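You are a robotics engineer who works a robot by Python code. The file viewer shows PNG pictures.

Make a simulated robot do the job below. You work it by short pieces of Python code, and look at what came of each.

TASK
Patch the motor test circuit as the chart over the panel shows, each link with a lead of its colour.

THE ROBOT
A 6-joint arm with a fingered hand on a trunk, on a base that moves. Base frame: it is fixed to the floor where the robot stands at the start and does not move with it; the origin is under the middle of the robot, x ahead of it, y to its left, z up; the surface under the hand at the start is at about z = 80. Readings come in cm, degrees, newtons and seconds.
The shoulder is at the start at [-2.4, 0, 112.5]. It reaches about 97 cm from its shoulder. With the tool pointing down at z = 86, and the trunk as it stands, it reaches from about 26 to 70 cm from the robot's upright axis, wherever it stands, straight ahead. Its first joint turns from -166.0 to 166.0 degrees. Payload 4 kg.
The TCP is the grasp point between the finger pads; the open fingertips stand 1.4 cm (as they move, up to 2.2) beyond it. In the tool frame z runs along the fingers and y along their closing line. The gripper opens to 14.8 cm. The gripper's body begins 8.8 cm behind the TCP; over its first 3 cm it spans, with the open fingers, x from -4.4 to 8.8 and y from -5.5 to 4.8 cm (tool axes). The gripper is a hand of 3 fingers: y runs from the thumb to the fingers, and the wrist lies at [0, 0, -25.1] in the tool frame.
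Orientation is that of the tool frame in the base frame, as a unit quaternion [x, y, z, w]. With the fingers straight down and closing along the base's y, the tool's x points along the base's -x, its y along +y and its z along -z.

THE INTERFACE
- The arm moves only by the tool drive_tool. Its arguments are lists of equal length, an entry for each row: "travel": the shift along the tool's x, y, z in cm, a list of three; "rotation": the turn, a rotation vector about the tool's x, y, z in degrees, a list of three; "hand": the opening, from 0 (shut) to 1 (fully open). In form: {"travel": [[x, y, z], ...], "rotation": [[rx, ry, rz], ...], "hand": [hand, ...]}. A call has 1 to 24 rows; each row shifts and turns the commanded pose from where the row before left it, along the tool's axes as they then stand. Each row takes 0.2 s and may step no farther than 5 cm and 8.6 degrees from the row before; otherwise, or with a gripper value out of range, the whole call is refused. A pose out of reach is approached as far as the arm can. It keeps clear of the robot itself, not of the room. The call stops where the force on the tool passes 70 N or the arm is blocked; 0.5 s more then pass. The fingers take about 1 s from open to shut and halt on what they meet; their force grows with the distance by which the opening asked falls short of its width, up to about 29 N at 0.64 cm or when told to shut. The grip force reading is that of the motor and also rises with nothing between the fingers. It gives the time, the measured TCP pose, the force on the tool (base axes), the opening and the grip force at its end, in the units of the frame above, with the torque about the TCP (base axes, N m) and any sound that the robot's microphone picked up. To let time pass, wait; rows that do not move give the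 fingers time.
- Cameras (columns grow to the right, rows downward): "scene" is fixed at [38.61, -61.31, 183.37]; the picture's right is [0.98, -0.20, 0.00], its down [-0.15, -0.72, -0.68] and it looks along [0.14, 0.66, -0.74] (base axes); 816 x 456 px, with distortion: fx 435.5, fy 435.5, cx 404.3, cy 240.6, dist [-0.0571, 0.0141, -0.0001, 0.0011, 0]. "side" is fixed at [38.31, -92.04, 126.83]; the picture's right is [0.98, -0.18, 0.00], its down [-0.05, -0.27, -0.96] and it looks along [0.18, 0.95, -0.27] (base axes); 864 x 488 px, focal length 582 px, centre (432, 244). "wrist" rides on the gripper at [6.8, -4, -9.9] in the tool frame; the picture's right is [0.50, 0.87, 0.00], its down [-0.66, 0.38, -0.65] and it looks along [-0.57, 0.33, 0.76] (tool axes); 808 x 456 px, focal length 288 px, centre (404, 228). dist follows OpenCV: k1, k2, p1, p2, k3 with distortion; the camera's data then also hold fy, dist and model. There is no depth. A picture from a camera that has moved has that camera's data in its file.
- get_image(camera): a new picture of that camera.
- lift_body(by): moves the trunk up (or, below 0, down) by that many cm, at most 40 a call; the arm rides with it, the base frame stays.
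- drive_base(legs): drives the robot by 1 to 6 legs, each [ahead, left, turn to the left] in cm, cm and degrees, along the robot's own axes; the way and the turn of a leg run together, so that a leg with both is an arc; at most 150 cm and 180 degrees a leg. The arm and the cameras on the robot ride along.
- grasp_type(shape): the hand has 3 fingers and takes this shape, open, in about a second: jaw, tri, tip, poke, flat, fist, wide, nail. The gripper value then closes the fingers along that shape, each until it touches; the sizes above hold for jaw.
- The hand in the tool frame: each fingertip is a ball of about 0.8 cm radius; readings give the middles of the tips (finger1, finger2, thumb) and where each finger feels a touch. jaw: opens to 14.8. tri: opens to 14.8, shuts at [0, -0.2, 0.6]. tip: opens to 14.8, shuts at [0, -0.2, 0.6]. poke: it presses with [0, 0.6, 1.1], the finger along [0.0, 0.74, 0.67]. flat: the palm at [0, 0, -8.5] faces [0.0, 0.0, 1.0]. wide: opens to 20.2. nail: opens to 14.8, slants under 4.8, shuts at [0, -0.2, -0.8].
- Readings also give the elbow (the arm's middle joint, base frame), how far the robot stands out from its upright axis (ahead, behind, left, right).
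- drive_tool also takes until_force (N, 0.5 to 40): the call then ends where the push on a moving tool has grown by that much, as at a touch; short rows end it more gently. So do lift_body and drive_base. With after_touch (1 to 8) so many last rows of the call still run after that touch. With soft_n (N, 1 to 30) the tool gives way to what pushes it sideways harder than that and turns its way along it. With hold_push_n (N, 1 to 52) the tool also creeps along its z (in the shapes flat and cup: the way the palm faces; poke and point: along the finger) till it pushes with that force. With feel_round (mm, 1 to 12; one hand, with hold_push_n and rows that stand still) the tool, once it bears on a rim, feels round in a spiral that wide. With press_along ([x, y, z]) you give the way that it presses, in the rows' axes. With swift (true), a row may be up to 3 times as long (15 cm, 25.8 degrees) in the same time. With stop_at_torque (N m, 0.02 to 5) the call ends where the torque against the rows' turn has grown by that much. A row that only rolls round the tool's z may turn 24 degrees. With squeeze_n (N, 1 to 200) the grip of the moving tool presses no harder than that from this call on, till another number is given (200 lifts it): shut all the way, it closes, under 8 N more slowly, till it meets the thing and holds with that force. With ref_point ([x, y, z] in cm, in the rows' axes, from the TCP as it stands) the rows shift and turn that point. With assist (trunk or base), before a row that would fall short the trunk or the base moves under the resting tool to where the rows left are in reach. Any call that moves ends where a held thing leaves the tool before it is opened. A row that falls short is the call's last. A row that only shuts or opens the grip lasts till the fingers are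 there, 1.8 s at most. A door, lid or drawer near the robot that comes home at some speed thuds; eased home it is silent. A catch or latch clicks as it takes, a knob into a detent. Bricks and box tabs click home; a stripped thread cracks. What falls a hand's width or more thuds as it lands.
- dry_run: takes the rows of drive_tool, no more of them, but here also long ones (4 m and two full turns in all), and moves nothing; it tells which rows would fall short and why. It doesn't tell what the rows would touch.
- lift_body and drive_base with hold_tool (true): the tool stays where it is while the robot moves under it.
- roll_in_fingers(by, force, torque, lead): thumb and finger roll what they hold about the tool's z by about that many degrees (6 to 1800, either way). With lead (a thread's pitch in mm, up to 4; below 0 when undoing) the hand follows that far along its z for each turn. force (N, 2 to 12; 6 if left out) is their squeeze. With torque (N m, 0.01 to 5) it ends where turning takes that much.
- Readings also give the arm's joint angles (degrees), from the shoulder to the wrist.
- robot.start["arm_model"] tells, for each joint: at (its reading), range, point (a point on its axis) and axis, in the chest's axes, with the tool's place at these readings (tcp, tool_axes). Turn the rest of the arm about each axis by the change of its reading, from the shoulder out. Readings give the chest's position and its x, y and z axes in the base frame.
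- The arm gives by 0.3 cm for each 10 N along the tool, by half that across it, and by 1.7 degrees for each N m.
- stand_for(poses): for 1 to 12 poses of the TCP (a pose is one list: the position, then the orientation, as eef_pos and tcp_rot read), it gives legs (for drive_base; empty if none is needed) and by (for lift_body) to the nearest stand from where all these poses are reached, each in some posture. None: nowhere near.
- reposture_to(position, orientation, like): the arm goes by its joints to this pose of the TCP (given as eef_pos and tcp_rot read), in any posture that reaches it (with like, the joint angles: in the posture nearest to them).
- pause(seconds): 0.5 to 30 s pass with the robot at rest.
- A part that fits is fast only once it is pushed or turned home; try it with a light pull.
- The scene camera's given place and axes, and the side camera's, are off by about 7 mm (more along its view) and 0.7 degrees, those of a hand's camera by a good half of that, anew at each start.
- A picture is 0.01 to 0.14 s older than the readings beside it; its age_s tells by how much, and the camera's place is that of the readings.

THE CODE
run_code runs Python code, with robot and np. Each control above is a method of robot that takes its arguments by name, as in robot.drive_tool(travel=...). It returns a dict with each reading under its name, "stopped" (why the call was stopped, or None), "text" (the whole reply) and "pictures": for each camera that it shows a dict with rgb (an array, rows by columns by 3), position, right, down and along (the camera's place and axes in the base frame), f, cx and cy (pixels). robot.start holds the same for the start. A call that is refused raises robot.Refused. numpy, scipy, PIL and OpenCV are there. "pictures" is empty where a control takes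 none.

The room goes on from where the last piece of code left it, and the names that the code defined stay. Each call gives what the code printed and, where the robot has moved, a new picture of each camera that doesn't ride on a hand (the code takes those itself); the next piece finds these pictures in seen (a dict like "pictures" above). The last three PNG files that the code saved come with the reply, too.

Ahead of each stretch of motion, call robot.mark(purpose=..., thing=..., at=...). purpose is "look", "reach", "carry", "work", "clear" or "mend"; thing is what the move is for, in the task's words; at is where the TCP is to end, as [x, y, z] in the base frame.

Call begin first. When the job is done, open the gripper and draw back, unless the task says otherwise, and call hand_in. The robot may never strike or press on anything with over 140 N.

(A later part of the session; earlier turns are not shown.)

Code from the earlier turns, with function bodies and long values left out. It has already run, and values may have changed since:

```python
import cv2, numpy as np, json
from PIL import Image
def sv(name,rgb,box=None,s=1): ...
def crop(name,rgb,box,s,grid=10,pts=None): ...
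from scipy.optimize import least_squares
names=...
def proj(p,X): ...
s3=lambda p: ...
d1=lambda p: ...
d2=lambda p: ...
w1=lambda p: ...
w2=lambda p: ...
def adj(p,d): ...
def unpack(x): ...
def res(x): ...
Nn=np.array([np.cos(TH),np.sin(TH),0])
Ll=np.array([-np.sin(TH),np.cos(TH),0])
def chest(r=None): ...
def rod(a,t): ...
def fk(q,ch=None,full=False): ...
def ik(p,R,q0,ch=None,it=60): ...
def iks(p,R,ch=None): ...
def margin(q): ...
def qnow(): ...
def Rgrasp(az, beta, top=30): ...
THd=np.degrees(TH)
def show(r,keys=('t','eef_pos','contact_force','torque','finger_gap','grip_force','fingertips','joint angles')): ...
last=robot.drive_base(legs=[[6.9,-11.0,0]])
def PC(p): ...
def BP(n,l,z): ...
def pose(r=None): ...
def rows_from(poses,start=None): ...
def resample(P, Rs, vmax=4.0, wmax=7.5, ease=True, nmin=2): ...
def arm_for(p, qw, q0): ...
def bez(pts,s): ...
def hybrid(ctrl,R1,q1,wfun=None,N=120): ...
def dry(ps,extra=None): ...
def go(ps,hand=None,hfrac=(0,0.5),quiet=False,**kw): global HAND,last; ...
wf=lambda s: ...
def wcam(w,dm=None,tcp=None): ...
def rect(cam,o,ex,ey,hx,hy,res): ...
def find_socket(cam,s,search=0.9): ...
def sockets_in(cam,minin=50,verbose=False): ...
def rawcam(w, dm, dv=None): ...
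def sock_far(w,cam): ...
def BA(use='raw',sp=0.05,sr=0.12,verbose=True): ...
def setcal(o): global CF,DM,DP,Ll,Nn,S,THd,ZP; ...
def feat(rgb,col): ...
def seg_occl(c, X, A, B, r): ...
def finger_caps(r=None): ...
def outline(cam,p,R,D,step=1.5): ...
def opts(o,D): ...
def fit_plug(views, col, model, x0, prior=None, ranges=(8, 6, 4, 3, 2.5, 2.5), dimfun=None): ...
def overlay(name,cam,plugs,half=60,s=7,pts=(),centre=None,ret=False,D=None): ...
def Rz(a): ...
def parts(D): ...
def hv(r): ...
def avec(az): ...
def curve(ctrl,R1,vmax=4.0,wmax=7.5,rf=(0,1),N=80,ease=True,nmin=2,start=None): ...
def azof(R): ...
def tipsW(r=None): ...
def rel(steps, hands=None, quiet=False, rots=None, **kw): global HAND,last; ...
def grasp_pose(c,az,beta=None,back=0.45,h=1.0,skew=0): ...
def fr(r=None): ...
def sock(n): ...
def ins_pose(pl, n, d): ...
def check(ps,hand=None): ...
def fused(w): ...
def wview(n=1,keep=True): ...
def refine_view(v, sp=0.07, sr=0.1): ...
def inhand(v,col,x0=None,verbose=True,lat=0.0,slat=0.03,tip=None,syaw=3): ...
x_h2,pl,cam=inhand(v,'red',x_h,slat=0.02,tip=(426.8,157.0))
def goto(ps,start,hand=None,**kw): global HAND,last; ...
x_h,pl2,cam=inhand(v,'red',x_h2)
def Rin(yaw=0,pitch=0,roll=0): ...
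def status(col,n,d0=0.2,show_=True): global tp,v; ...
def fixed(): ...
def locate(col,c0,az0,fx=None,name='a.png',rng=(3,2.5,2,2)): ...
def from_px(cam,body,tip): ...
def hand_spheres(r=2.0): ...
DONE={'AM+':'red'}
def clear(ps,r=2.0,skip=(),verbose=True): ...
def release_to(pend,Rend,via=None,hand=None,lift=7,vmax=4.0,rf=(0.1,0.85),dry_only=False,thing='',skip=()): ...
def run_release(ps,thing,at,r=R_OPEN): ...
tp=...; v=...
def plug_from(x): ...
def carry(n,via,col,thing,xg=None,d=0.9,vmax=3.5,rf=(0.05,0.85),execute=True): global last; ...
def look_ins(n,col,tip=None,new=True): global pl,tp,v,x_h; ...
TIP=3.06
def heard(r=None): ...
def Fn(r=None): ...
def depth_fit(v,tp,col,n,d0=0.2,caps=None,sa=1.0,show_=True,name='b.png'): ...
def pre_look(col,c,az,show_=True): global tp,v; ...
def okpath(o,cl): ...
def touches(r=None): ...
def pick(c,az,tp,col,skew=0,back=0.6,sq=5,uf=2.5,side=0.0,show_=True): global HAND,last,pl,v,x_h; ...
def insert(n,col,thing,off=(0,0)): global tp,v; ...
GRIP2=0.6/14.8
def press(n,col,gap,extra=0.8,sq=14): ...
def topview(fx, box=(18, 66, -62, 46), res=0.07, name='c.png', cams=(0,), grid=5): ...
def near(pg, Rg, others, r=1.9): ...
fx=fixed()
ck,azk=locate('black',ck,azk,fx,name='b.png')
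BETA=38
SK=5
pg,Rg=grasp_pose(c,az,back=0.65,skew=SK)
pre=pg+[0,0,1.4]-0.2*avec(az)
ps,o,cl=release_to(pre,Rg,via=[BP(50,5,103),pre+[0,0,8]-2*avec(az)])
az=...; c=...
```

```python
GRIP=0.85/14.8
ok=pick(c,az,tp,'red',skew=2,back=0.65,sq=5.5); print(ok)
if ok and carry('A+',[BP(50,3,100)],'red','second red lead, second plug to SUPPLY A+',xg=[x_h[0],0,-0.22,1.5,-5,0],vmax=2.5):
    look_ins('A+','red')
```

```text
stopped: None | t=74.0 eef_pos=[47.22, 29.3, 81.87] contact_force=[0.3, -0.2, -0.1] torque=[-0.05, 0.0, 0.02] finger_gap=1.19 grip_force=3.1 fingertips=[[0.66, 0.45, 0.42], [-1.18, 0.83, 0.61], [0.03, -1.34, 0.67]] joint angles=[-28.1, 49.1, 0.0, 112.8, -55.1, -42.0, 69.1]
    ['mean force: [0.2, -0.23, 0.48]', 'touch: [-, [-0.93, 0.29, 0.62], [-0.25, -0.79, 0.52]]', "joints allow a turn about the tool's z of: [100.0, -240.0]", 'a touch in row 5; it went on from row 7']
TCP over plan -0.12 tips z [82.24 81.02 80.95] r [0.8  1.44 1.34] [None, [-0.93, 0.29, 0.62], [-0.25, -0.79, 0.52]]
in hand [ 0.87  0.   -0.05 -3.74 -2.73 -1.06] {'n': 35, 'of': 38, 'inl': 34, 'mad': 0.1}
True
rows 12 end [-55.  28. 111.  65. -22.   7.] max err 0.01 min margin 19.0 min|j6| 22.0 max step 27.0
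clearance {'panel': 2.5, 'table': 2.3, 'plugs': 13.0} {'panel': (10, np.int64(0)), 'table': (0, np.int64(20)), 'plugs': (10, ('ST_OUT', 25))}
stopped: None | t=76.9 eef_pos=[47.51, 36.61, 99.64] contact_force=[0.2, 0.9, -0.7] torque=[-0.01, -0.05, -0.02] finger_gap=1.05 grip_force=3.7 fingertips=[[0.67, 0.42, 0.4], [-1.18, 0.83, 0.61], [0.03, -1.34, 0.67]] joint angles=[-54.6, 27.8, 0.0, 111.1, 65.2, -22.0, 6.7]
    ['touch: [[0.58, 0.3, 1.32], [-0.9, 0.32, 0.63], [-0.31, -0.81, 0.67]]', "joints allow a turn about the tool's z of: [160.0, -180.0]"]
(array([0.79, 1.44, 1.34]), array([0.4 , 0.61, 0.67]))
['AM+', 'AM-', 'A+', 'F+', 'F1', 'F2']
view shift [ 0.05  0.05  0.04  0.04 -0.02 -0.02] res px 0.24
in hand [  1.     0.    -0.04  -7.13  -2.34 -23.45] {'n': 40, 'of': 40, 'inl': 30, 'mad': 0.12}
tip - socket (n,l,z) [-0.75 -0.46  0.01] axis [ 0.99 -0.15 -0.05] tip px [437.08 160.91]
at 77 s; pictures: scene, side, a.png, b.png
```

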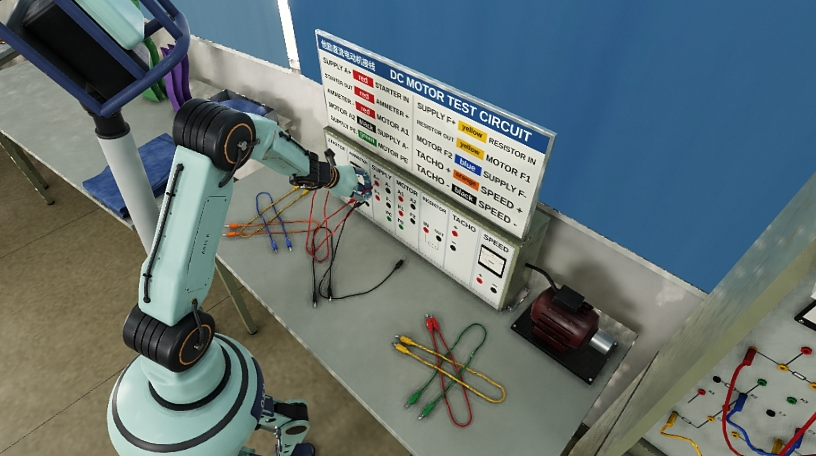

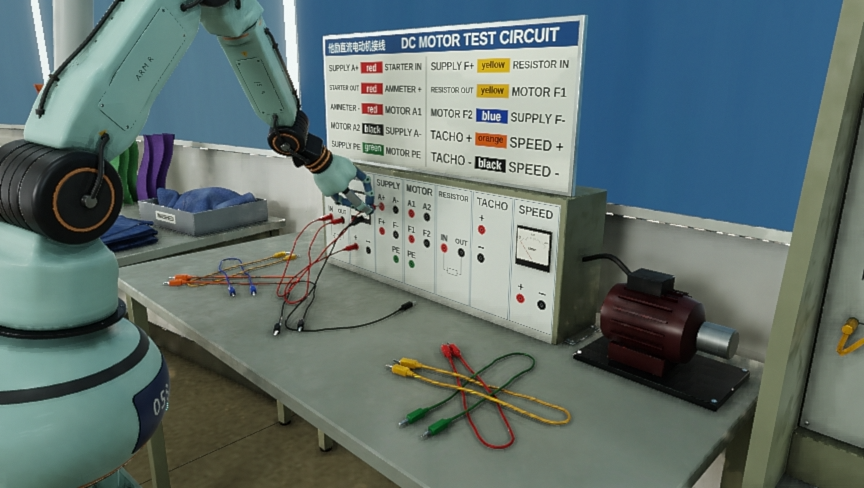

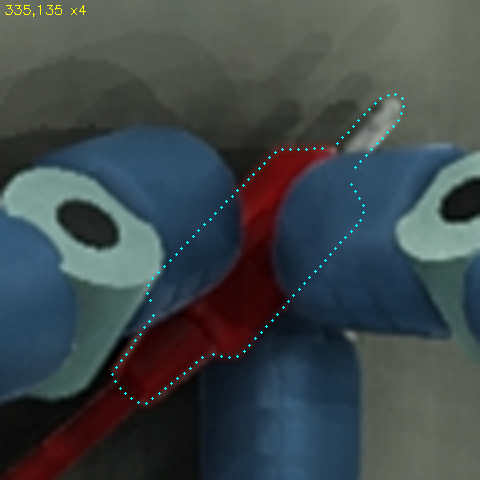

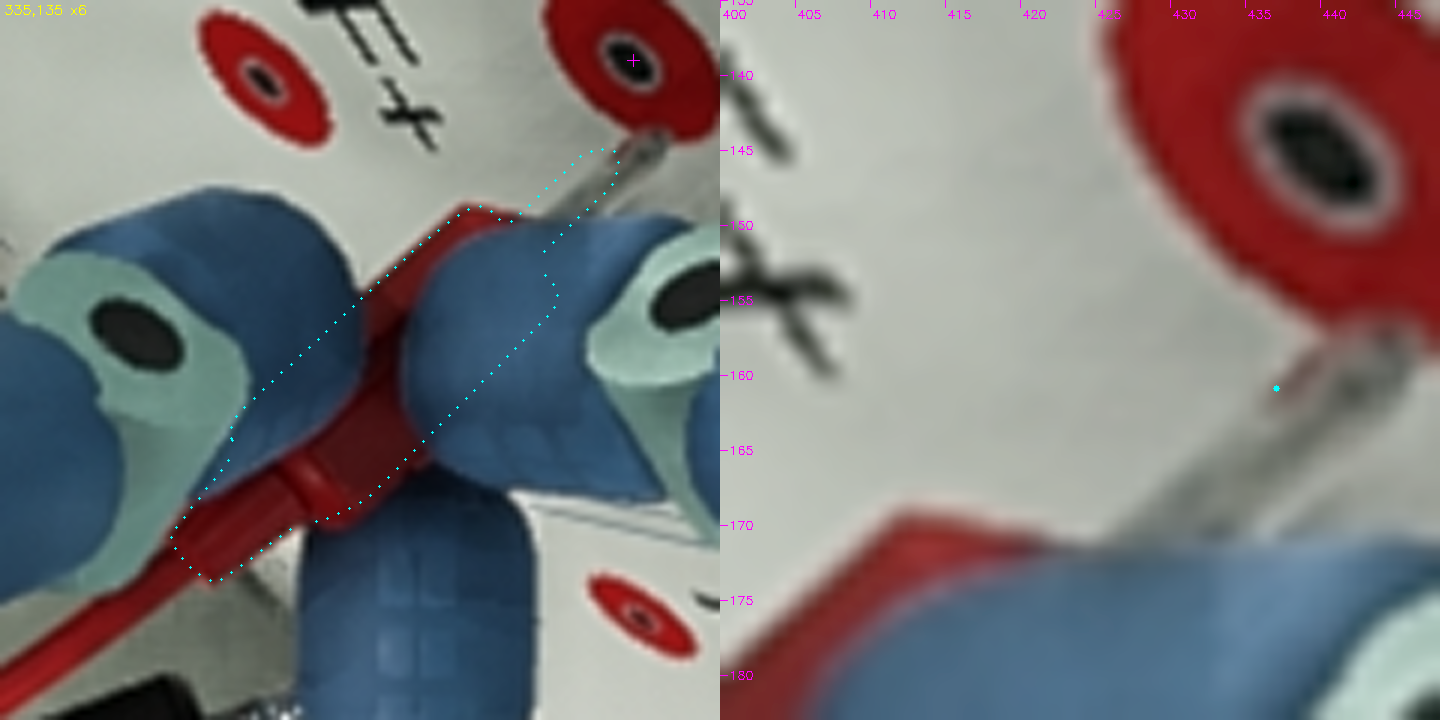

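```python
def look_ins(n,col,tip=None,new=True,x0=None,syaw=4):
    global v,tp,x_h,pl
    if new:
        v=wview(2); v['sock']=sockets_in(wcam(v),minin=42); print([names[i] for i in v['sock']]); tp=refine_view(v)
    best=None
    cands=[x0] if x0 is not None else [[x_h[0],0,-0.2,1.5,-4,0],[x_h[0],0,-0.15,0,-11,0],[x_h[0]+0.15,0,-0.05,-4,-11,0]]
    cam=wcam(v,tcp=(np.zeros(3),np.eye(3))); G=Rgrasp(0,BETA).T
    caps=finger_caps(dict(eef_pos=[0,0,0],tcp_rot=[0,0,0,1],fingertips=last['fingertips']))
    for c0 in cands:
        c0=np.array(c0,float); xp=c0.copy(); xp[1]=0; xp[5]=0; xp[3]=0
        def pr(x):
            r=np.repeat((x-xp)/np.array([1,0.04,0.4,syaw,15,4])*0.25,4)
            if tip is not None:
                p,R=plug_from(x); r=np.r_[r,np.repeat((proj(cam,p+R[:,0]*(TIP+0.03))[0]-tip)*0.5,12)]
            return r
        xi=least_squares(pr,c0).x if tip is not None else c0
        x,info=fit_plug([(cam,caps)],col,plug_from,xi,prior=pr,ranges=(7,5,4,3,2.5,2.5))
        sc=info['inl']-0.5*(info['of']-info['inl'])-abs(x[5])*0.2
        if best is None or sc>best[0]: best=(sc,x,info)
    _,x_h,info=best; pl=plug_from(x_h); print('in hand',x_h,info)
    tipw=tp[0]+tp[1]@(pl[0]+TIP*pl[1][:,0]); u=proj(cam,pl[0]+(TIP+0.03)*pl[1][:,0])[0]
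    print('tip - socket (n,l,z)',PC(tipw-sock(n)),'axis',PC(tp[1]@pl[1][:,0]),'tip px',u)
    a=overlay('',cam,[pl],half=60,s=5,centre=(398,192),pts=[tp[1].T@(sock(n)-tp[0])],ret=True)
    x0,y0=int(u[0]//5*5-25),int(u[1]//5*5-15); b=cv2.resize(v['rgb'][y0:y0+40,x0:x0+45],None,fx=15,fy=15,interpolation=cv2.INTER_CUBIC)
    b=np.clip(255*(b/255.)**0.75,0,255).astype(np.uint8)
    for k in range(0,45,5):
        cv2.line(b,(k*15,0),(k*15,7),(255,0,255),1); cv2.putText(b,str(x0+k),(k*15+2,18),0,0.4,(255,0,255),1)
        cv2.line(b,(0,k*15),(7,k*15),(255,0,255),1); cv2.putText(b,str(y0+k),(9,k*15+4),0,0.4,(255,0,255),1)
    cv2.circle(b,(int((u[0]-x0)*15),int((u[1]-y0)*15)),3,(0,255,255),-1)
    Image.fromarray(np.hstack([a,b])).save('b.png')
look_ins('A+','red',tip=(445.5,157.5),new=False,x0=[1.0,0,-0.1,-5,-12,0],syaw=6)
fx=fixed(); crop('a.png',fx[1]['rgb'],(265,180,425,345),6); sv('c.png',v['rgb'],None,1.5)
```

```text
in hand [  1.03  -0.02   0.08  -3.31 -13.36  -3.11] {'n': 36, 'of': 39, 'inl': 34, 'mad': 0.22}
tip - socket (n,l,z) [-0.71 -0.27  0.71] axis [ 0.99 -0.08  0.14] tip px [445.71 157.57]
at 78 s; pictures: b.png, a.png, c.png
```

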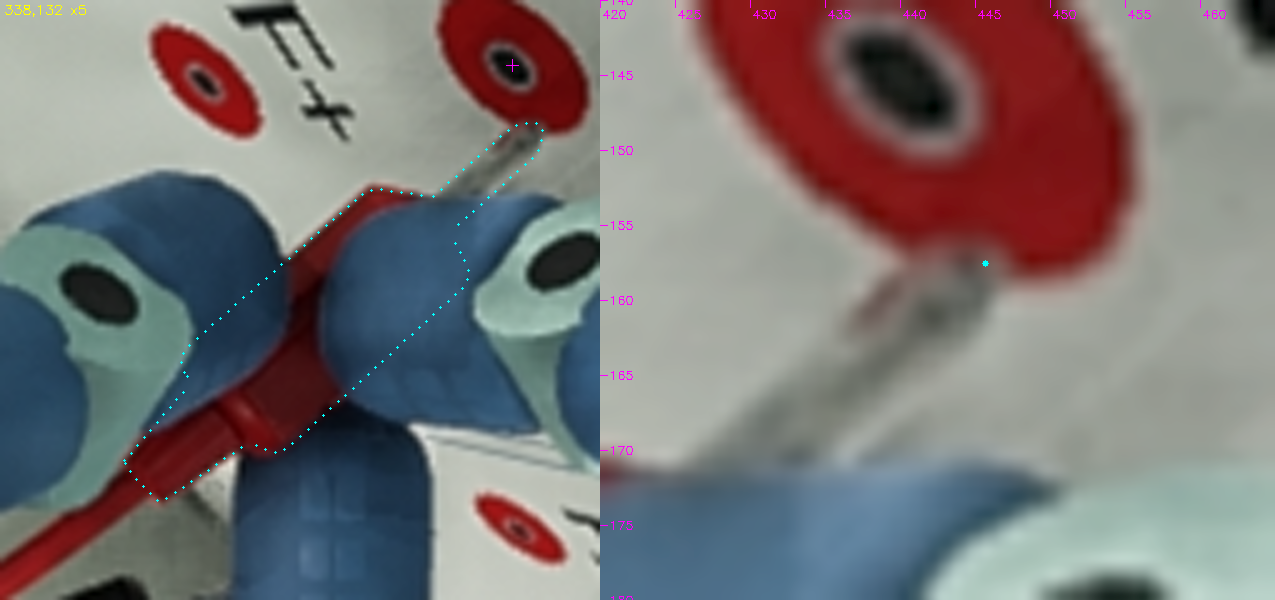

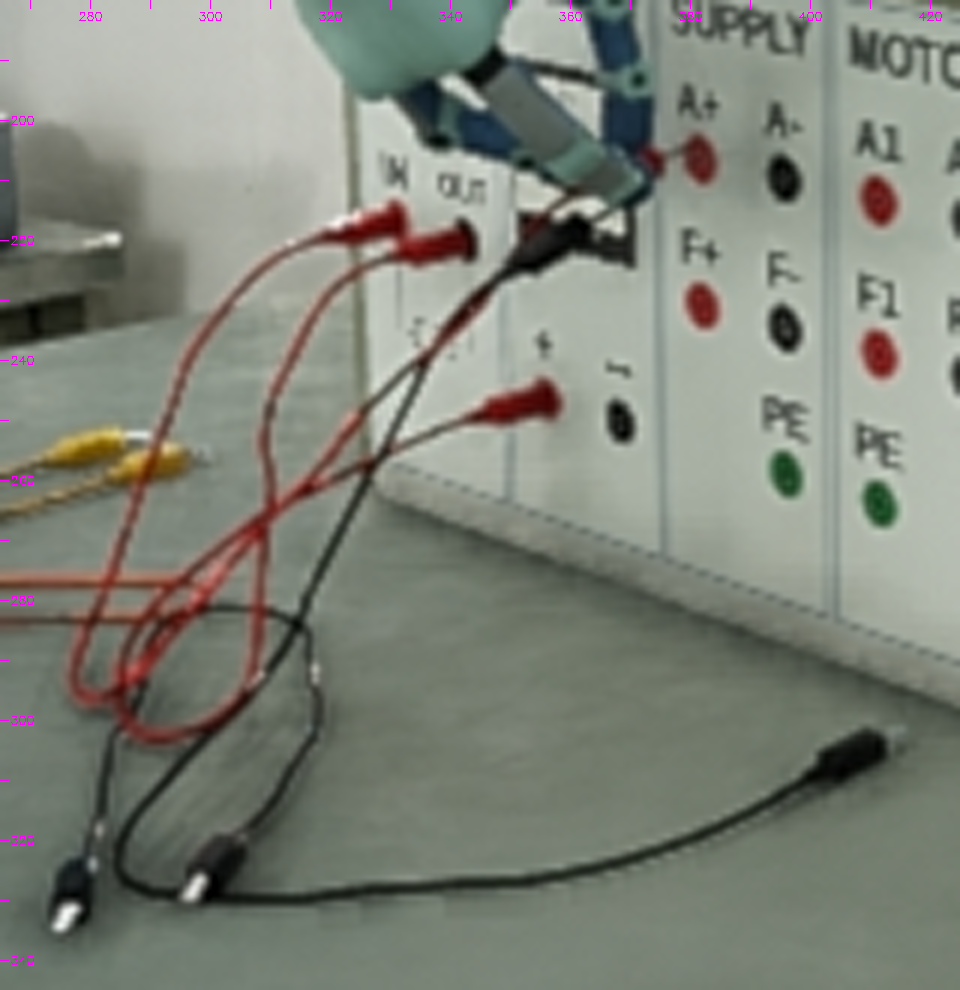

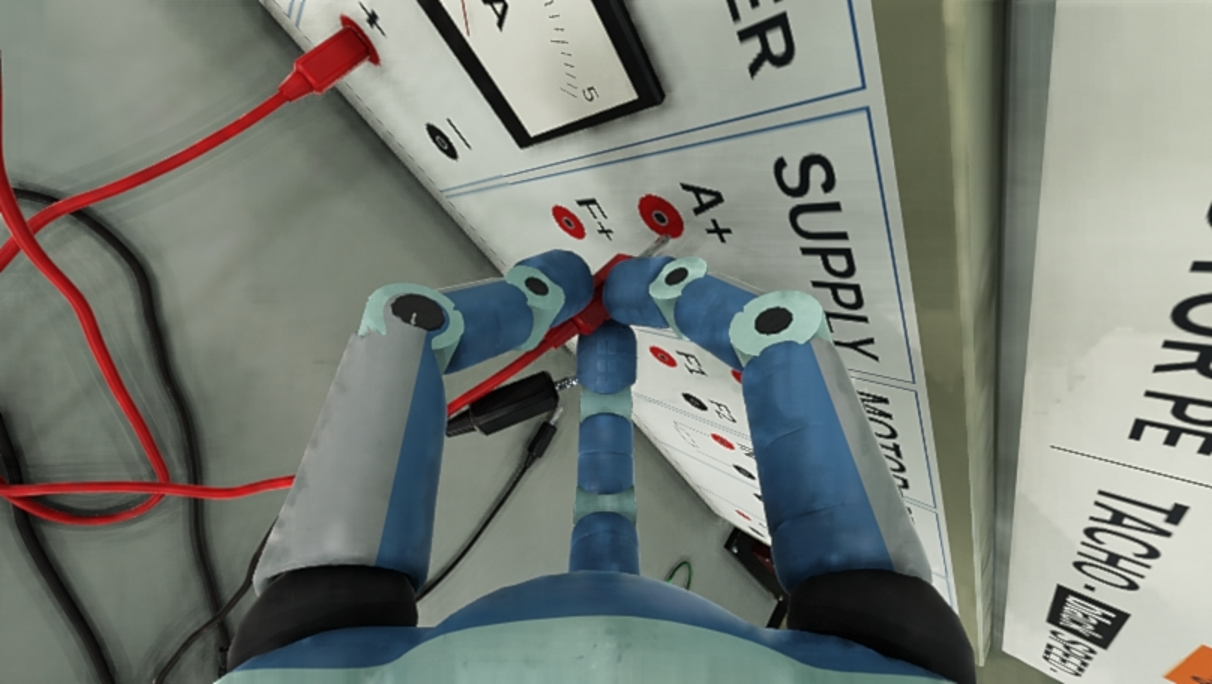

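```python
pe=ins_pose(pl,'A+',-1.55); check([ins_pose(pl,'A+',0.5),pe]); clear([pe],r=0.6)
ok,x=insert('A+','red','second red lead, second plug into SUPPLY A+')
if ok: press('A+','red',x[0])
fx=fixed(); crop('a.png',fx[1]['rgb'],(265,180,425,345),6)
```

```text
rows 2 end [-51.  30. 101. 114. -14. -48.] max err 0.01 min margin 42.0 min|j6| 13.0 max step 45.0
clearance {'panel': 0.6, 'table': 18.0, 'plugs': 13.4} {'panel': (0, np.int64(0)), 'table': (0, np.int64(10)), 'plugs': (0, ('ST_OUT', 26))}
stopped: stopped in row 6: the force on the tool changed by as much as was asked; the commanded pose now lies on the row's line, as far along as the tool got | t=79.7 eef_pos=[48.57, 37.37, 99.59] contact_force=[-0.6, -0.9, 0.6] torque=[0.05, -0.03, -0.01] finger_gap=1.1 grip_force=5.7 fingertips=[[0.76, 0.41, 0.33], [-1.25, 0.74, 0.63], [0.03, -1.34, 0.67]] joint angles=[-51.6, 28.6, 0.0, 103.5, 109.4, -13.6, -42.8]
    ['touch: [[0.29, 0.5, 1.23], [-0.86, 0.18, 0.6], [-0.35, -0.84, 0.61]]', "joints allow a turn about the tool's z of: [210.0, -130.0]", "stopped in row 6: the force on the tool changed by as much as was asked; the commanded pose now lies on the row's line, as far along as the tool got"]
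view shift [-0.03  0.    0.    0.04  0.04  0.01] res px 0.24
gap, yaw, pitch, roll, dl, dz [ 1.24 -0.32 -1.7  -2.27 -0.01  0.01] {'n': 34, 'of': 36, 'inl': 32, 'mad': 0.14}
entered [-1.  -0.4  0.6]
stopped: None | t=81.5 eef_pos=[49.66, 38.15, 99.78] contact_force=[-10.3, -7.9, 4.8] torque=[0.0, 0.05, -0.03] finger_gap=1.12 grip_force=14.2 fingertips=[[0.31, 0.14, 0.08], [-1.2, 0.53, 0.48], [0.03, -1.34, 0.67]] joint angles=[-51.1, 30.2, 0.0, 100.0, 117.1, -14.0, -51.1]
    ['touch: [[0.08, -0.04, 0.96], [-0.98, 0.14, 0.5], [-0.25, -0.78, 0.4]]', "joints allow a turn about the tool's z of: [220.0, -120.0]", 'heard: snap']
push [-12.96  -0.67   4.8 ] snap True
pull [2.53 0.62 3.55] [] None
view shift [ 0.06  0.03  0.08 -0.01 -0.02  0.01] res px 0.12
TCP-socket [-2.26  0.02  1.32] F(n,l,z) [2.79 1.23 3.4 ] r [0.43 1.33 1.2 ]
gap, yaw, pitch, roll, dl, dz [ 0.12  0.2   0.14 -1.61 -0.01  0.  ] {'n': 15, 'of': 25, 'inl': 15, 'mad': 0.03}
HOLDS
at 82 s; pictures: scene, side, b.png, a.png
```

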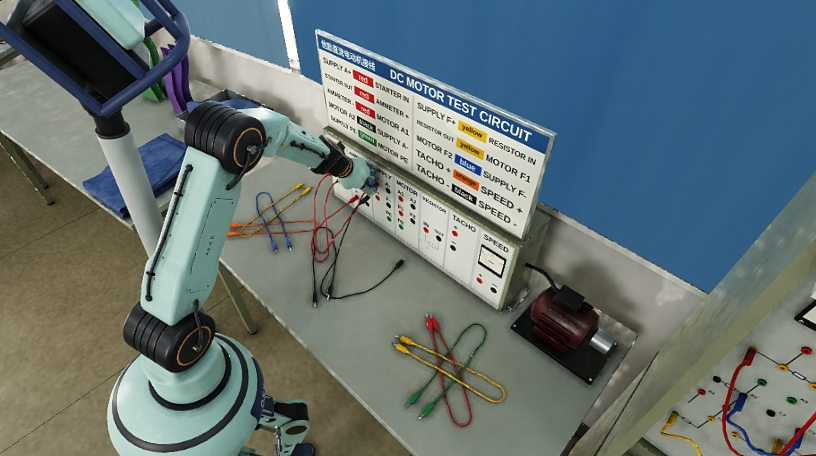

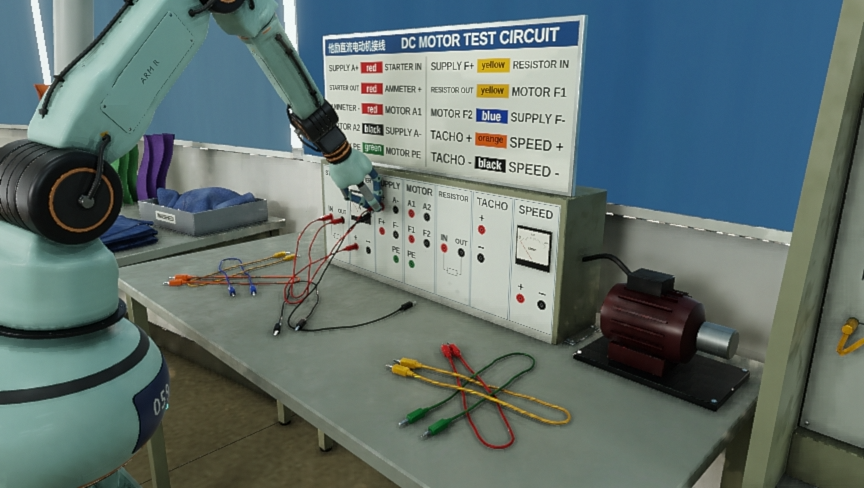

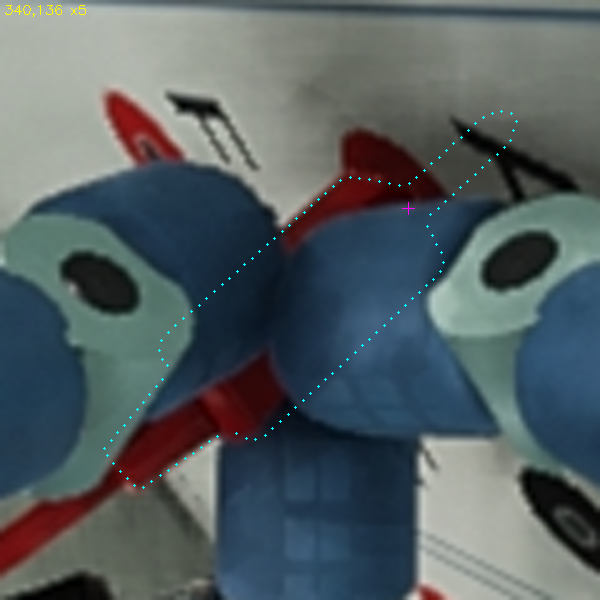

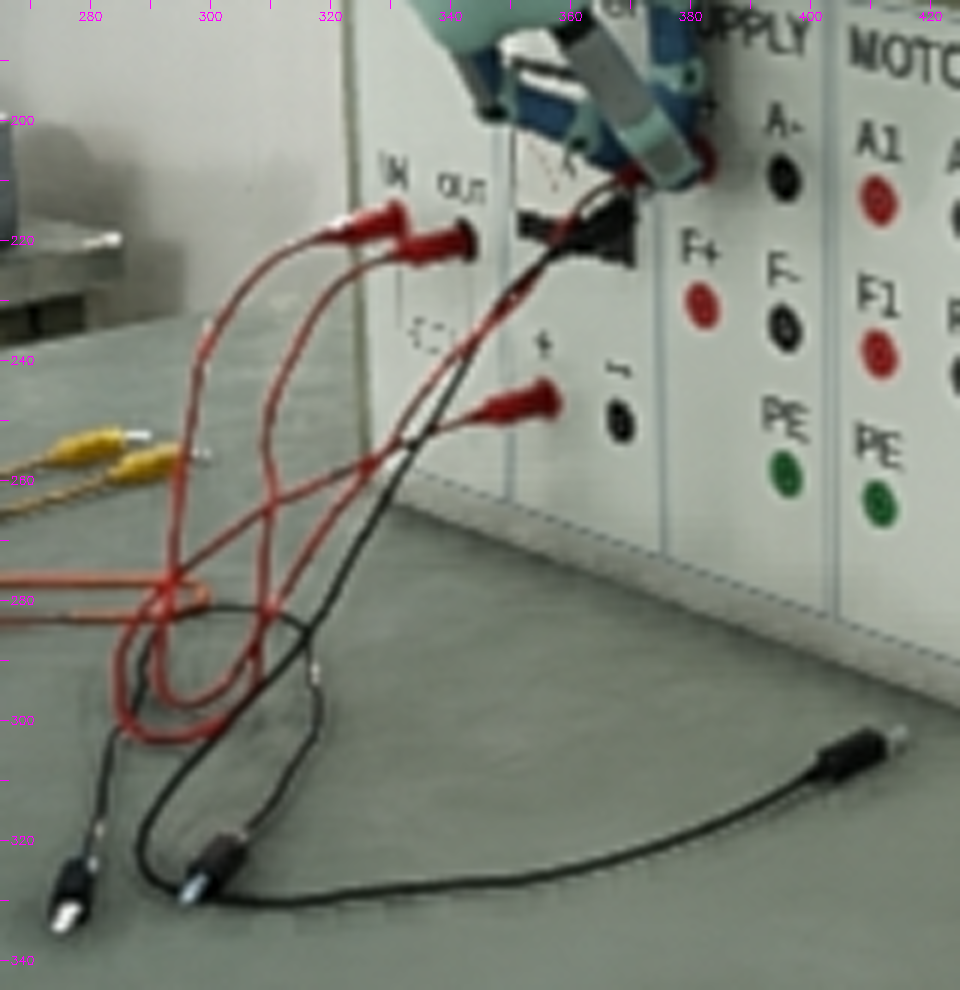

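```python
BETA=33
c,az=from_px('side',(265+852/6,180+753/6),(265+905/6,180+733/6)); c,az=locate('black',c,az,fx)
pg,Rg=grasp_pose(c,az,back=0.6); pre=pg+[0,0,1.4]-0.3*avec(az)
ps,o,cl=release_to(pre,Rg,via=[BP(52,-14,104),pre+[0,0,7]-2*avec(az)],lift=6)
if okpath(o,cl):
    run_release(ps,'black lead, first plug',pg,r=2.0); c,az=pre_look('black',c,az)
```

```text
plug at [54.52 21.56 80.6 ] panel [ 57.14 -13.16  80.6 ] az 43.2 rel 8.7 {'n': 30, 'of': 31, 'inl': 30, 'mad': 0.2}
rows 12 end [-26.  47. 122. -16. -53.  57.] max err 0.02 min margin 17.0 min|j6| 10.0 max step 46.0
clearance {'panel': 3.6, 'table': 1.4, 'plugs': 2.9} {'panel': (0, np.int64(0)), 'table': (8, np.int64(10)), 'plugs': (0, ('A+', 20))}
stopped: None | t=86.5 eef_pos=[53.63, 20.95, 83.3] contact_force=[0.1, -0.2, -0.1] torque=[-0.03, 0.0, -0.04] finger_gap=2.55 grip_force=0.0 fingertips=[[1.77, 1.02, 0.52], [-1.83, 1.02, 0.67], [0.05, -1.9, 0.6]] joint angles=[-26.2, 47.6, 0.0, 122.6, -15.6, -53.4, 57.1]
    ["joints allow a turn about the tool's z of: [110.0, -230.0]"]
view shift [-0.01 -0.08  0.01  0.08  0.02 -0.02] res px 0.06
wrist fit [54.51 21.9  42.84] {'n': 27, 'of': 57, 'inl': 27, 'mad': 0.11} moved by [-0.02  0.34] -0.4
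at 87 s; pictures: scene, side, a.png, b.png
```

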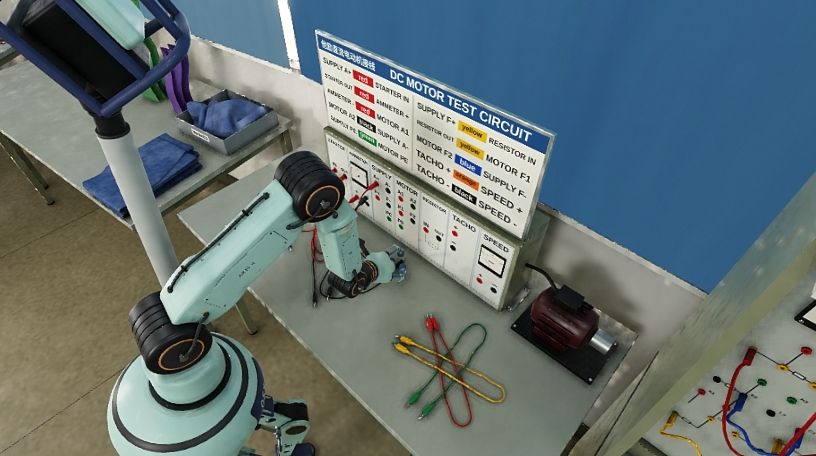

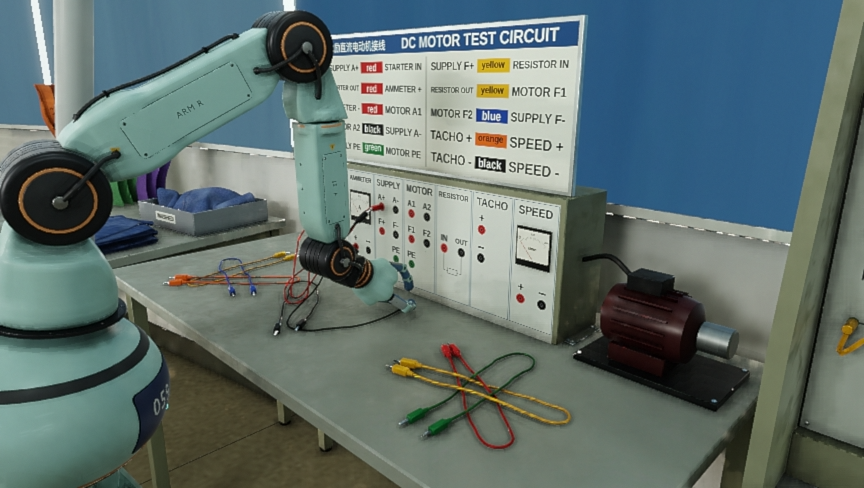

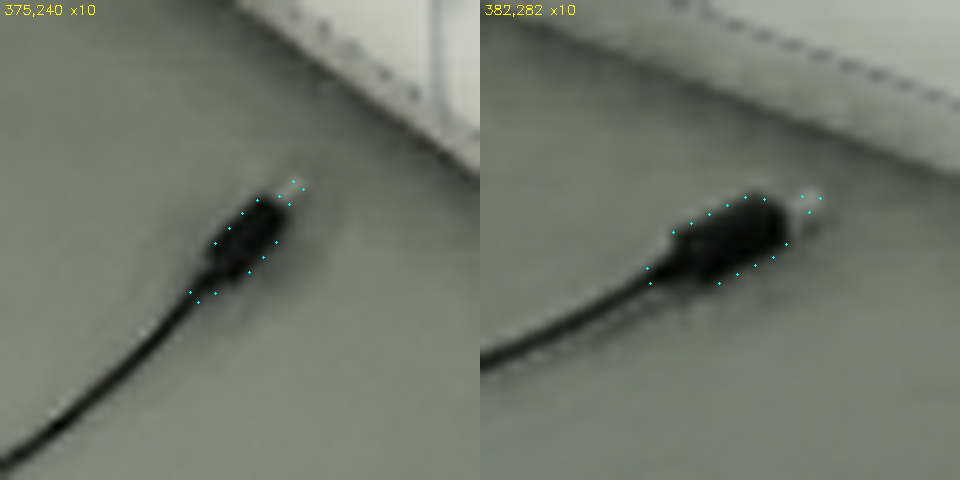

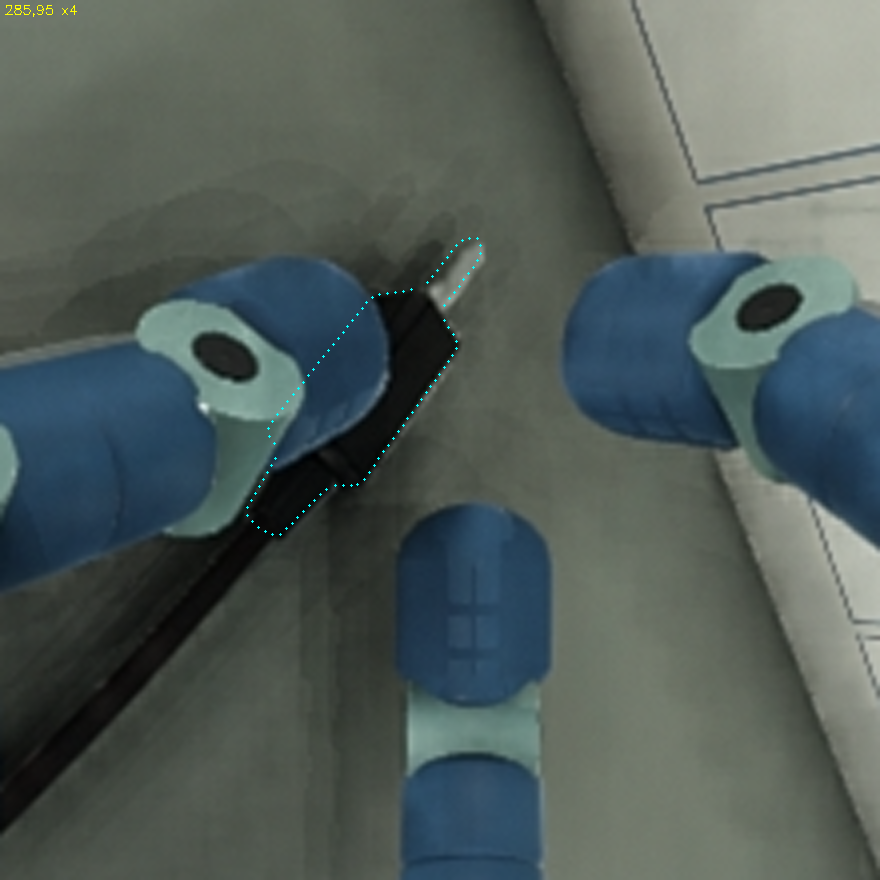

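```python
_feat=feat
def feat(rgb,col):
    if col=='black': return np.clip((np.log(100)-np.log(rgb.astype(np.float32).max(2)+4))/1.4,-0.2,1.2)
    return _feat(rgb,col)
ok=pick(c,az,tp,'black',back=0.55,sq=6); print(ok)
if ok:
    p,R=pose(); pe=BP(50,-45,91); Re=Rgrasp(THd-40,BETA)
    ps=[(p+[0,0,0.8],R)]; ps+=curve([p+[0,0,9],BP(50,-28,92),pe],Re,vmax=2.5,start=ps[0],rf=(0.1,0.9))
    o=check(ps); cl=clear(ps[1:],r=1.4)
    if okpath(o,cl):
        robot.mark(purpose='carry',thing='black lead, first plug to SPEED -',at=(sock('SP-')-4.5*Nn+[0,0,1.3]).tolist()); go(ps); print(fr())
        fx=fixed(); crop('b.png',fx[1]['rgb'],(265,190,560,400),5)
```

```text
stopped: None | t=89.4 eef_pos=[53.97, 21.31, 81.81] contact_force=[0.0, -0.1, 0.8] torque=[0.03, -0.01, -0.06] finger_gap=1.34 grip_force=2.7 fingertips=[[0.9, 0.45, 0.33], [-1.23, 0.79, 0.52], [-0.08, -1.32, 0.5]] joint angles=[-26.7, 50.2, 0.0, 120.7, -14.4, -53.9, 56.7]
    ['mean force: [-0.19, -0.29, 1.5]', 'touch: [-, [-0.91, 0.23, 0.48], [-0.39, -0.9, 0.76]]', "joints allow a turn about the tool's z of: [110.0, -230.0]", 'a touch in row 6; it went on from row 7']
TCP over plan -0.17 tips z [82.47 80.97 80.93] r [1.01 1.46 1.32] [None, [-0.91, 0.23, 0.48], [-0.39, -0.9, 0.76]]
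in hand [ 0.7   0.   -0.47  0.37 -4.98  0.78] {'n': 7, 'of': 31, 'inl': 7, 'mad': 0.16}
True
rows 17 end [ -6.  36. 120.  15. -42.  54.] max err 0.01 min margin 16.0 min|j6| 42.0 max step 7.0
clearance {'panel': 6.0, 'table': 2.2, 'plugs': 13.1} {'panel': (0, np.int64(0)), 'table': (0, np.int64(20)), 'plugs': (1, ('A+', 35))}
stopped: None | t=93.3 eef_pos=[66.75, -8.74, 91.05] contact_force=[0.1, 0.0, 0.2] torque=[0.0, 0.0, 0.01] finger_gap=1.21 grip_force=2.7 fingertips=[[0.9, 0.45, 0.33], [-1.23, 0.79, 0.52], [0.02, -1.35, 0.58]] joint angles=[-5.9, 36.3, 0.0, 120.3, 14.9, -41.3, 54.2]
    ['touch: [-, [-0.88, 0.2, 0.63], [-0.35, -0.81, 0.58]]', "joints allow a turn about the tool's z of: [110.0, -220.0]"]
(array([1.01, 1.46, 1.35]), array([0.33, 0.52, 0.58]))
at 93 s; pictures: scene, side, a.png, b.png
```

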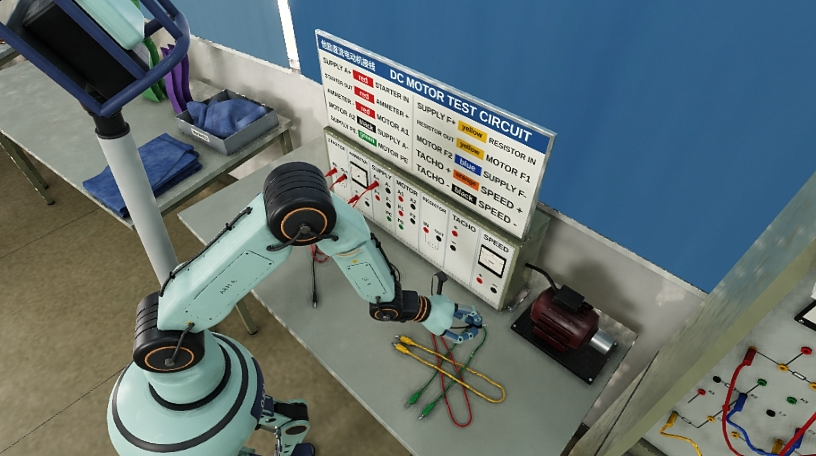

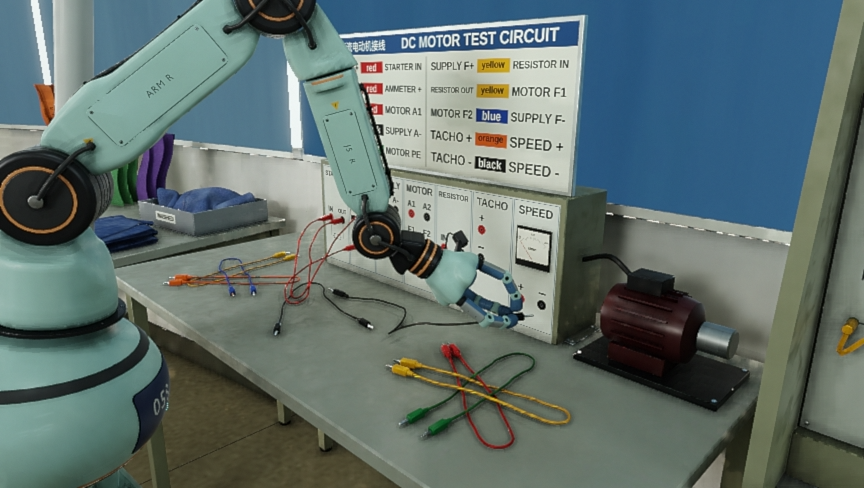

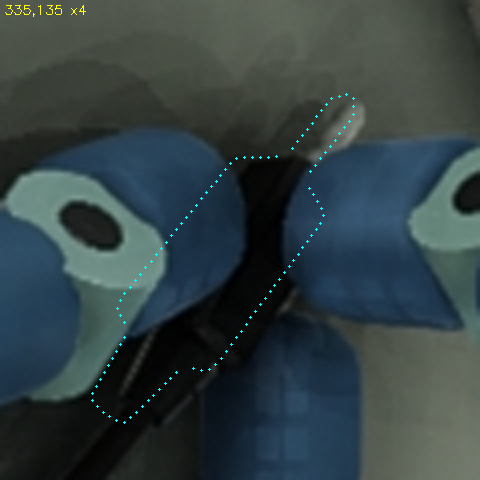

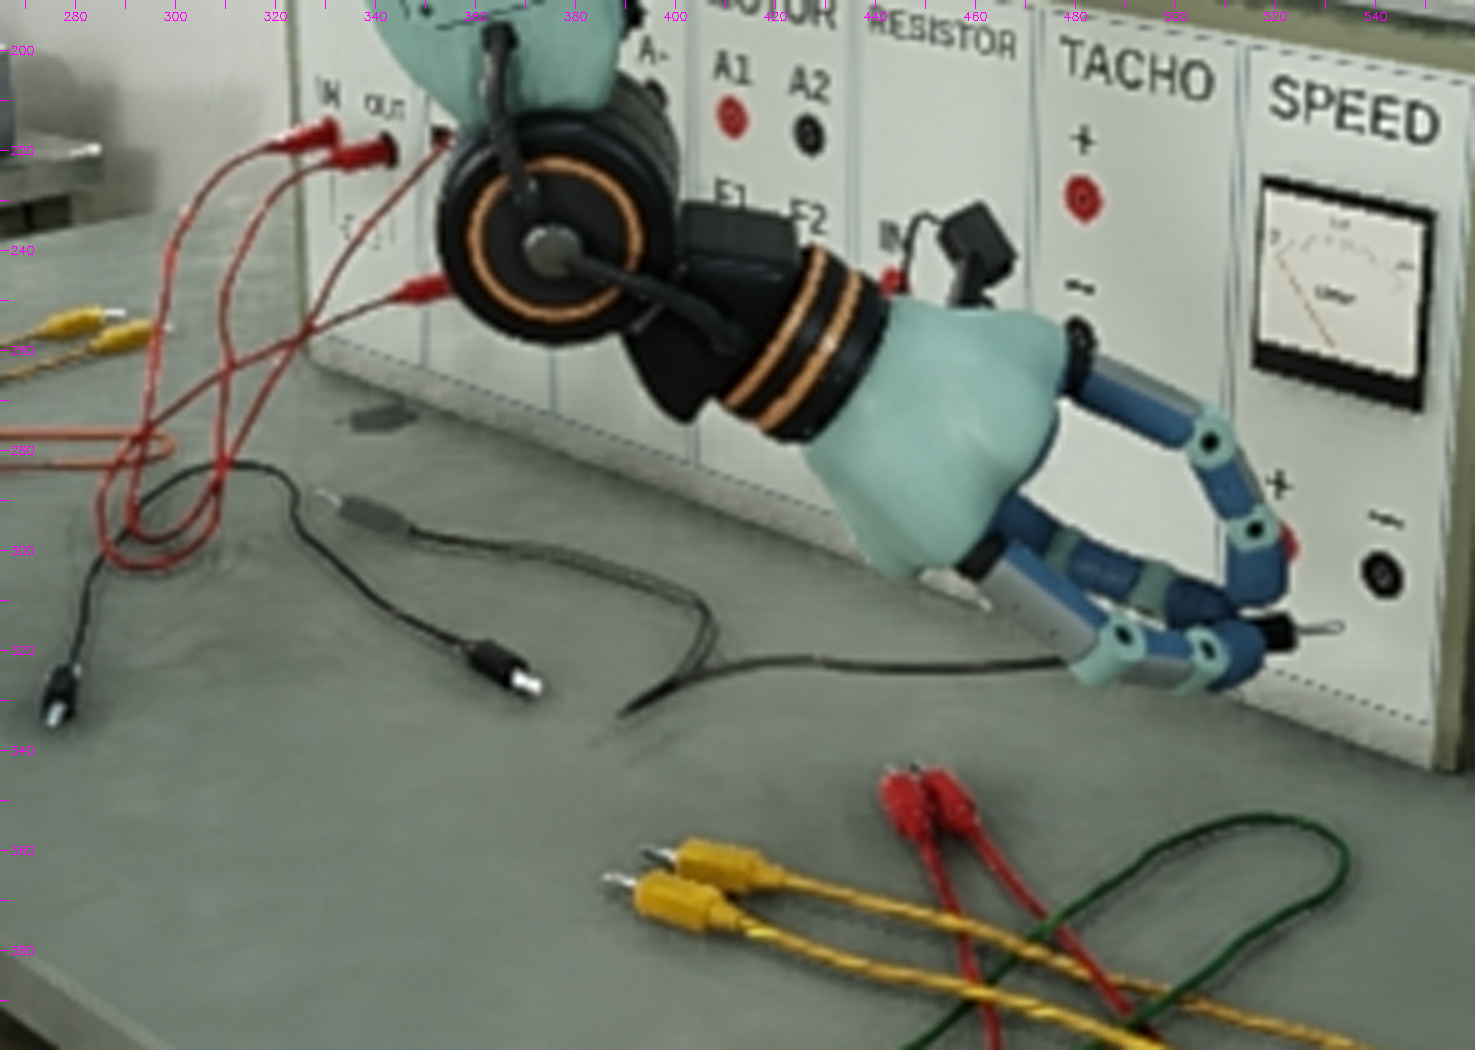

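```python
def approach(n,col,thing,via=(),xg=None,d=0.9,vmax=3.0):
    plx=plug_from(xg if xg is not None else [x_h[0],0,-0.2,1.5,-6,0]); pi_,Ri=ins_pose(plx,n,d)
    ps=curve(list(via)+[pi_-4*Nn+[0,0,0.5],pi_],Ri,vmax=vmax,rf=(0,0.85)); o=check(ps); cl=clear(ps,r=1.4)
    if okpath(o,cl):
        robot.mark(purpose='carry',thing=thing,at=pi_.tolist()); go(ps); print(fr()); return True
x_h[0]=0.65
if approach('SP-','black','black lead, first plug to SPEED -'): look_ins('SP-','black')
```

```text
rows 7 end [ -0.  45.  98. -58. -30.  92.] max err 0.02 min margin 28.0 min|j6| 30.0 max step 17.0
clearance {'panel': 2.4, 'table': 6.3, 'plugs': 34.6} {'panel': (6, np.int64(0)), 'table': (6, np.int64(20)), 'plugs': (3, ('A+', 35))}
stopped: None | t=95.2 eef_pos=[73.0, -0.1, 88.0] contact_force=[-0.2, 0.4, -0.2] torque=[-0.01, 0.01, -0.01] finger_gap=1.17 grip_force=3.1 fingertips=[[0.77, 0.5, 0.48], [-1.27, 0.83, 0.64], [0.02, -1.35, 0.58]] joint angles=[-0.5, 45.2, 0.0, 98.1, -57.1, -29.3, 91.4]
    ['touch: [-, [-0.99, 0.32, 0.5], [-0.3, -0.82, 0.64]]', "joints allow a turn about the tool's z of: [80.0, -260.0]"]
(array([0.92, 1.52, 1.35]), array([0.48, 0.64, 0.58]))
['SP+', 'SP-']
view shift [-0.04  0.03  0.01 -0.   -0.    0.01] res px 0.06
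in hand [ 0.71 -0.02  0.09 -2.98 -9.85 -1.81] {'n': 37, 'of': 43, 'inl': 36, 'mad': 0.08}
tip - socket (n,l,z) [-0.71 -0.22  0.49] axis [ 0.99 -0.08  0.07] tip px [435.83 161.04]
at 95 s; pictures: scene, side, b.png
```

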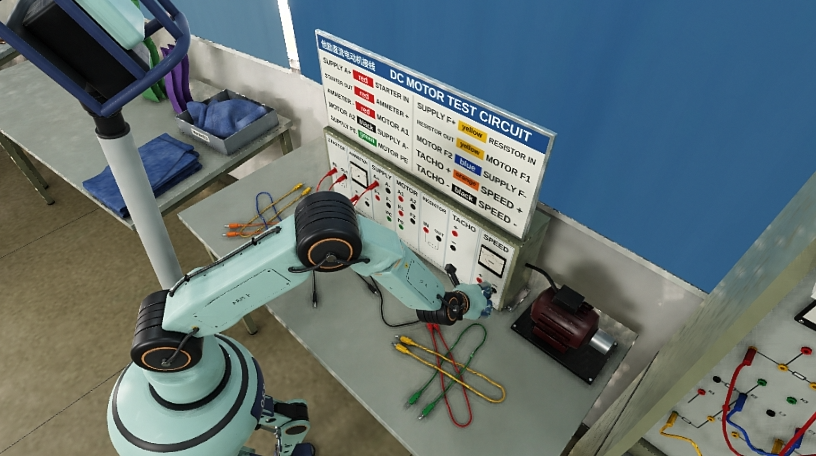

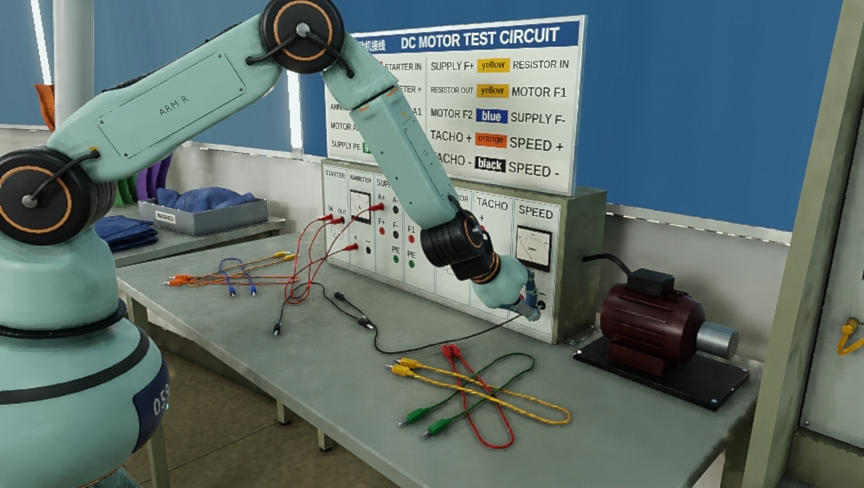

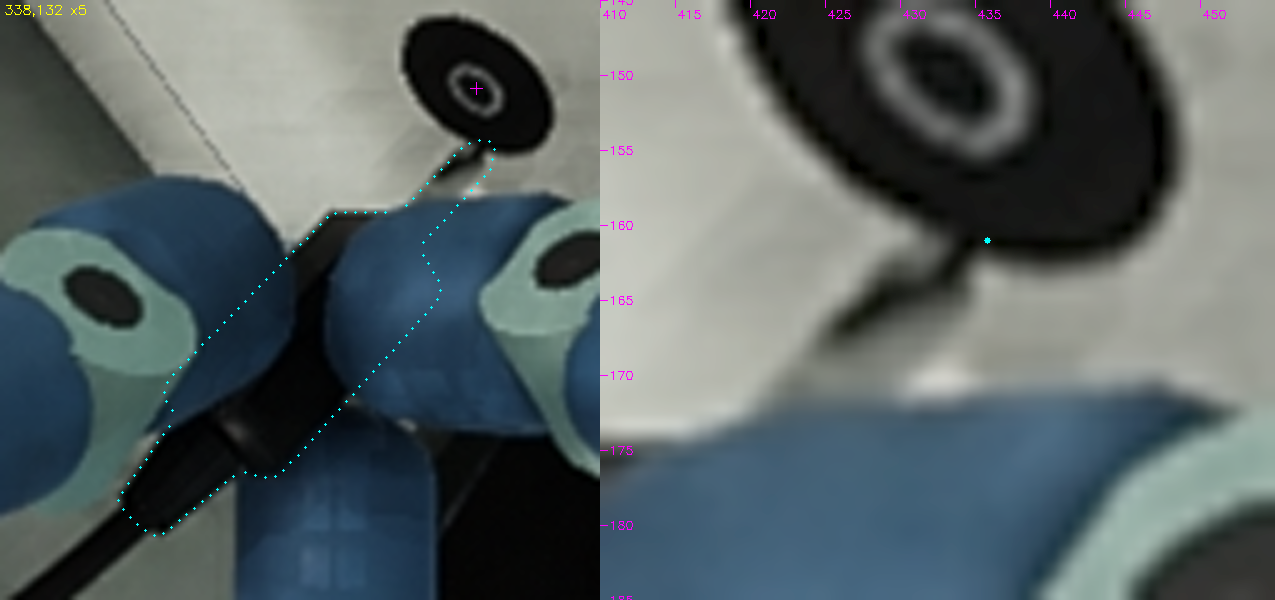

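```python
look_ins('SP-','black',tip=(434.3,161.2),new=False,x0=x_h)
ok,x=insert('SP-','black','black lead, first plug into SPEED -')
if ok: press('SP-','black',x[0])
fx=fixed(); crop('a.png',fx[1]['rgb'],(265,270,480,380),6)
```

```text
in hand [ 0.71 -0.02  0.06 -3.3  -8.31 -2.11] {'n': 36, 'of': 46, 'inl': 36, 'mad': 0.11}
tip - socket (n,l,z) [-0.71 -0.23  0.39] axis [ 1.   -0.09  0.04] tip px [434.48 161.33]
stopped: stopped in row 5: the force on the tool changed by as much as was asked; the commanded pose now lies on the row's line, as far along as the tool got | t=96.8 eef_pos=[73.77, 0.17, 87.63] contact_force=[0.0, 0.1, -0.7] torque=[-0.05, 0.0, -0.01] finger_gap=1.32 grip_force=3.1 fingertips=[[0.89, 0.51, 0.31], [-1.27, 0.83, 0.64], [0.01, -1.3, 0.54]] joint angles=[0.4, 46.7, 0.0, 93.0, -73.3, -29.4, 103.4]
    ['touch: [-, [-0.89, 0.38, 0.61], [-0.33, -0.77, 0.6]]', "joints allow a turn about the tool's z of: [70.0, -270.0]", "stopped in row 5: the force on the tool changed by as much as was asked; the commanded pose now lies on the row's line, as far along as the tool got"]
view shift [-0.02  0.01  0.07  0.01 -0.   -0.01] res px 0.15
gap, yaw, pitch, roll, dl, dz [ 1.57 -0.65 -0.68 -1.67 -0.03  0.01] {'n': 19, 'of': 44, 'inl': 17, 'mad': 0.15}
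NOT SURE [ 0.06  0.08 -0.7 ]
at 97 s; pictures: scene, side, b.png, a.png
```

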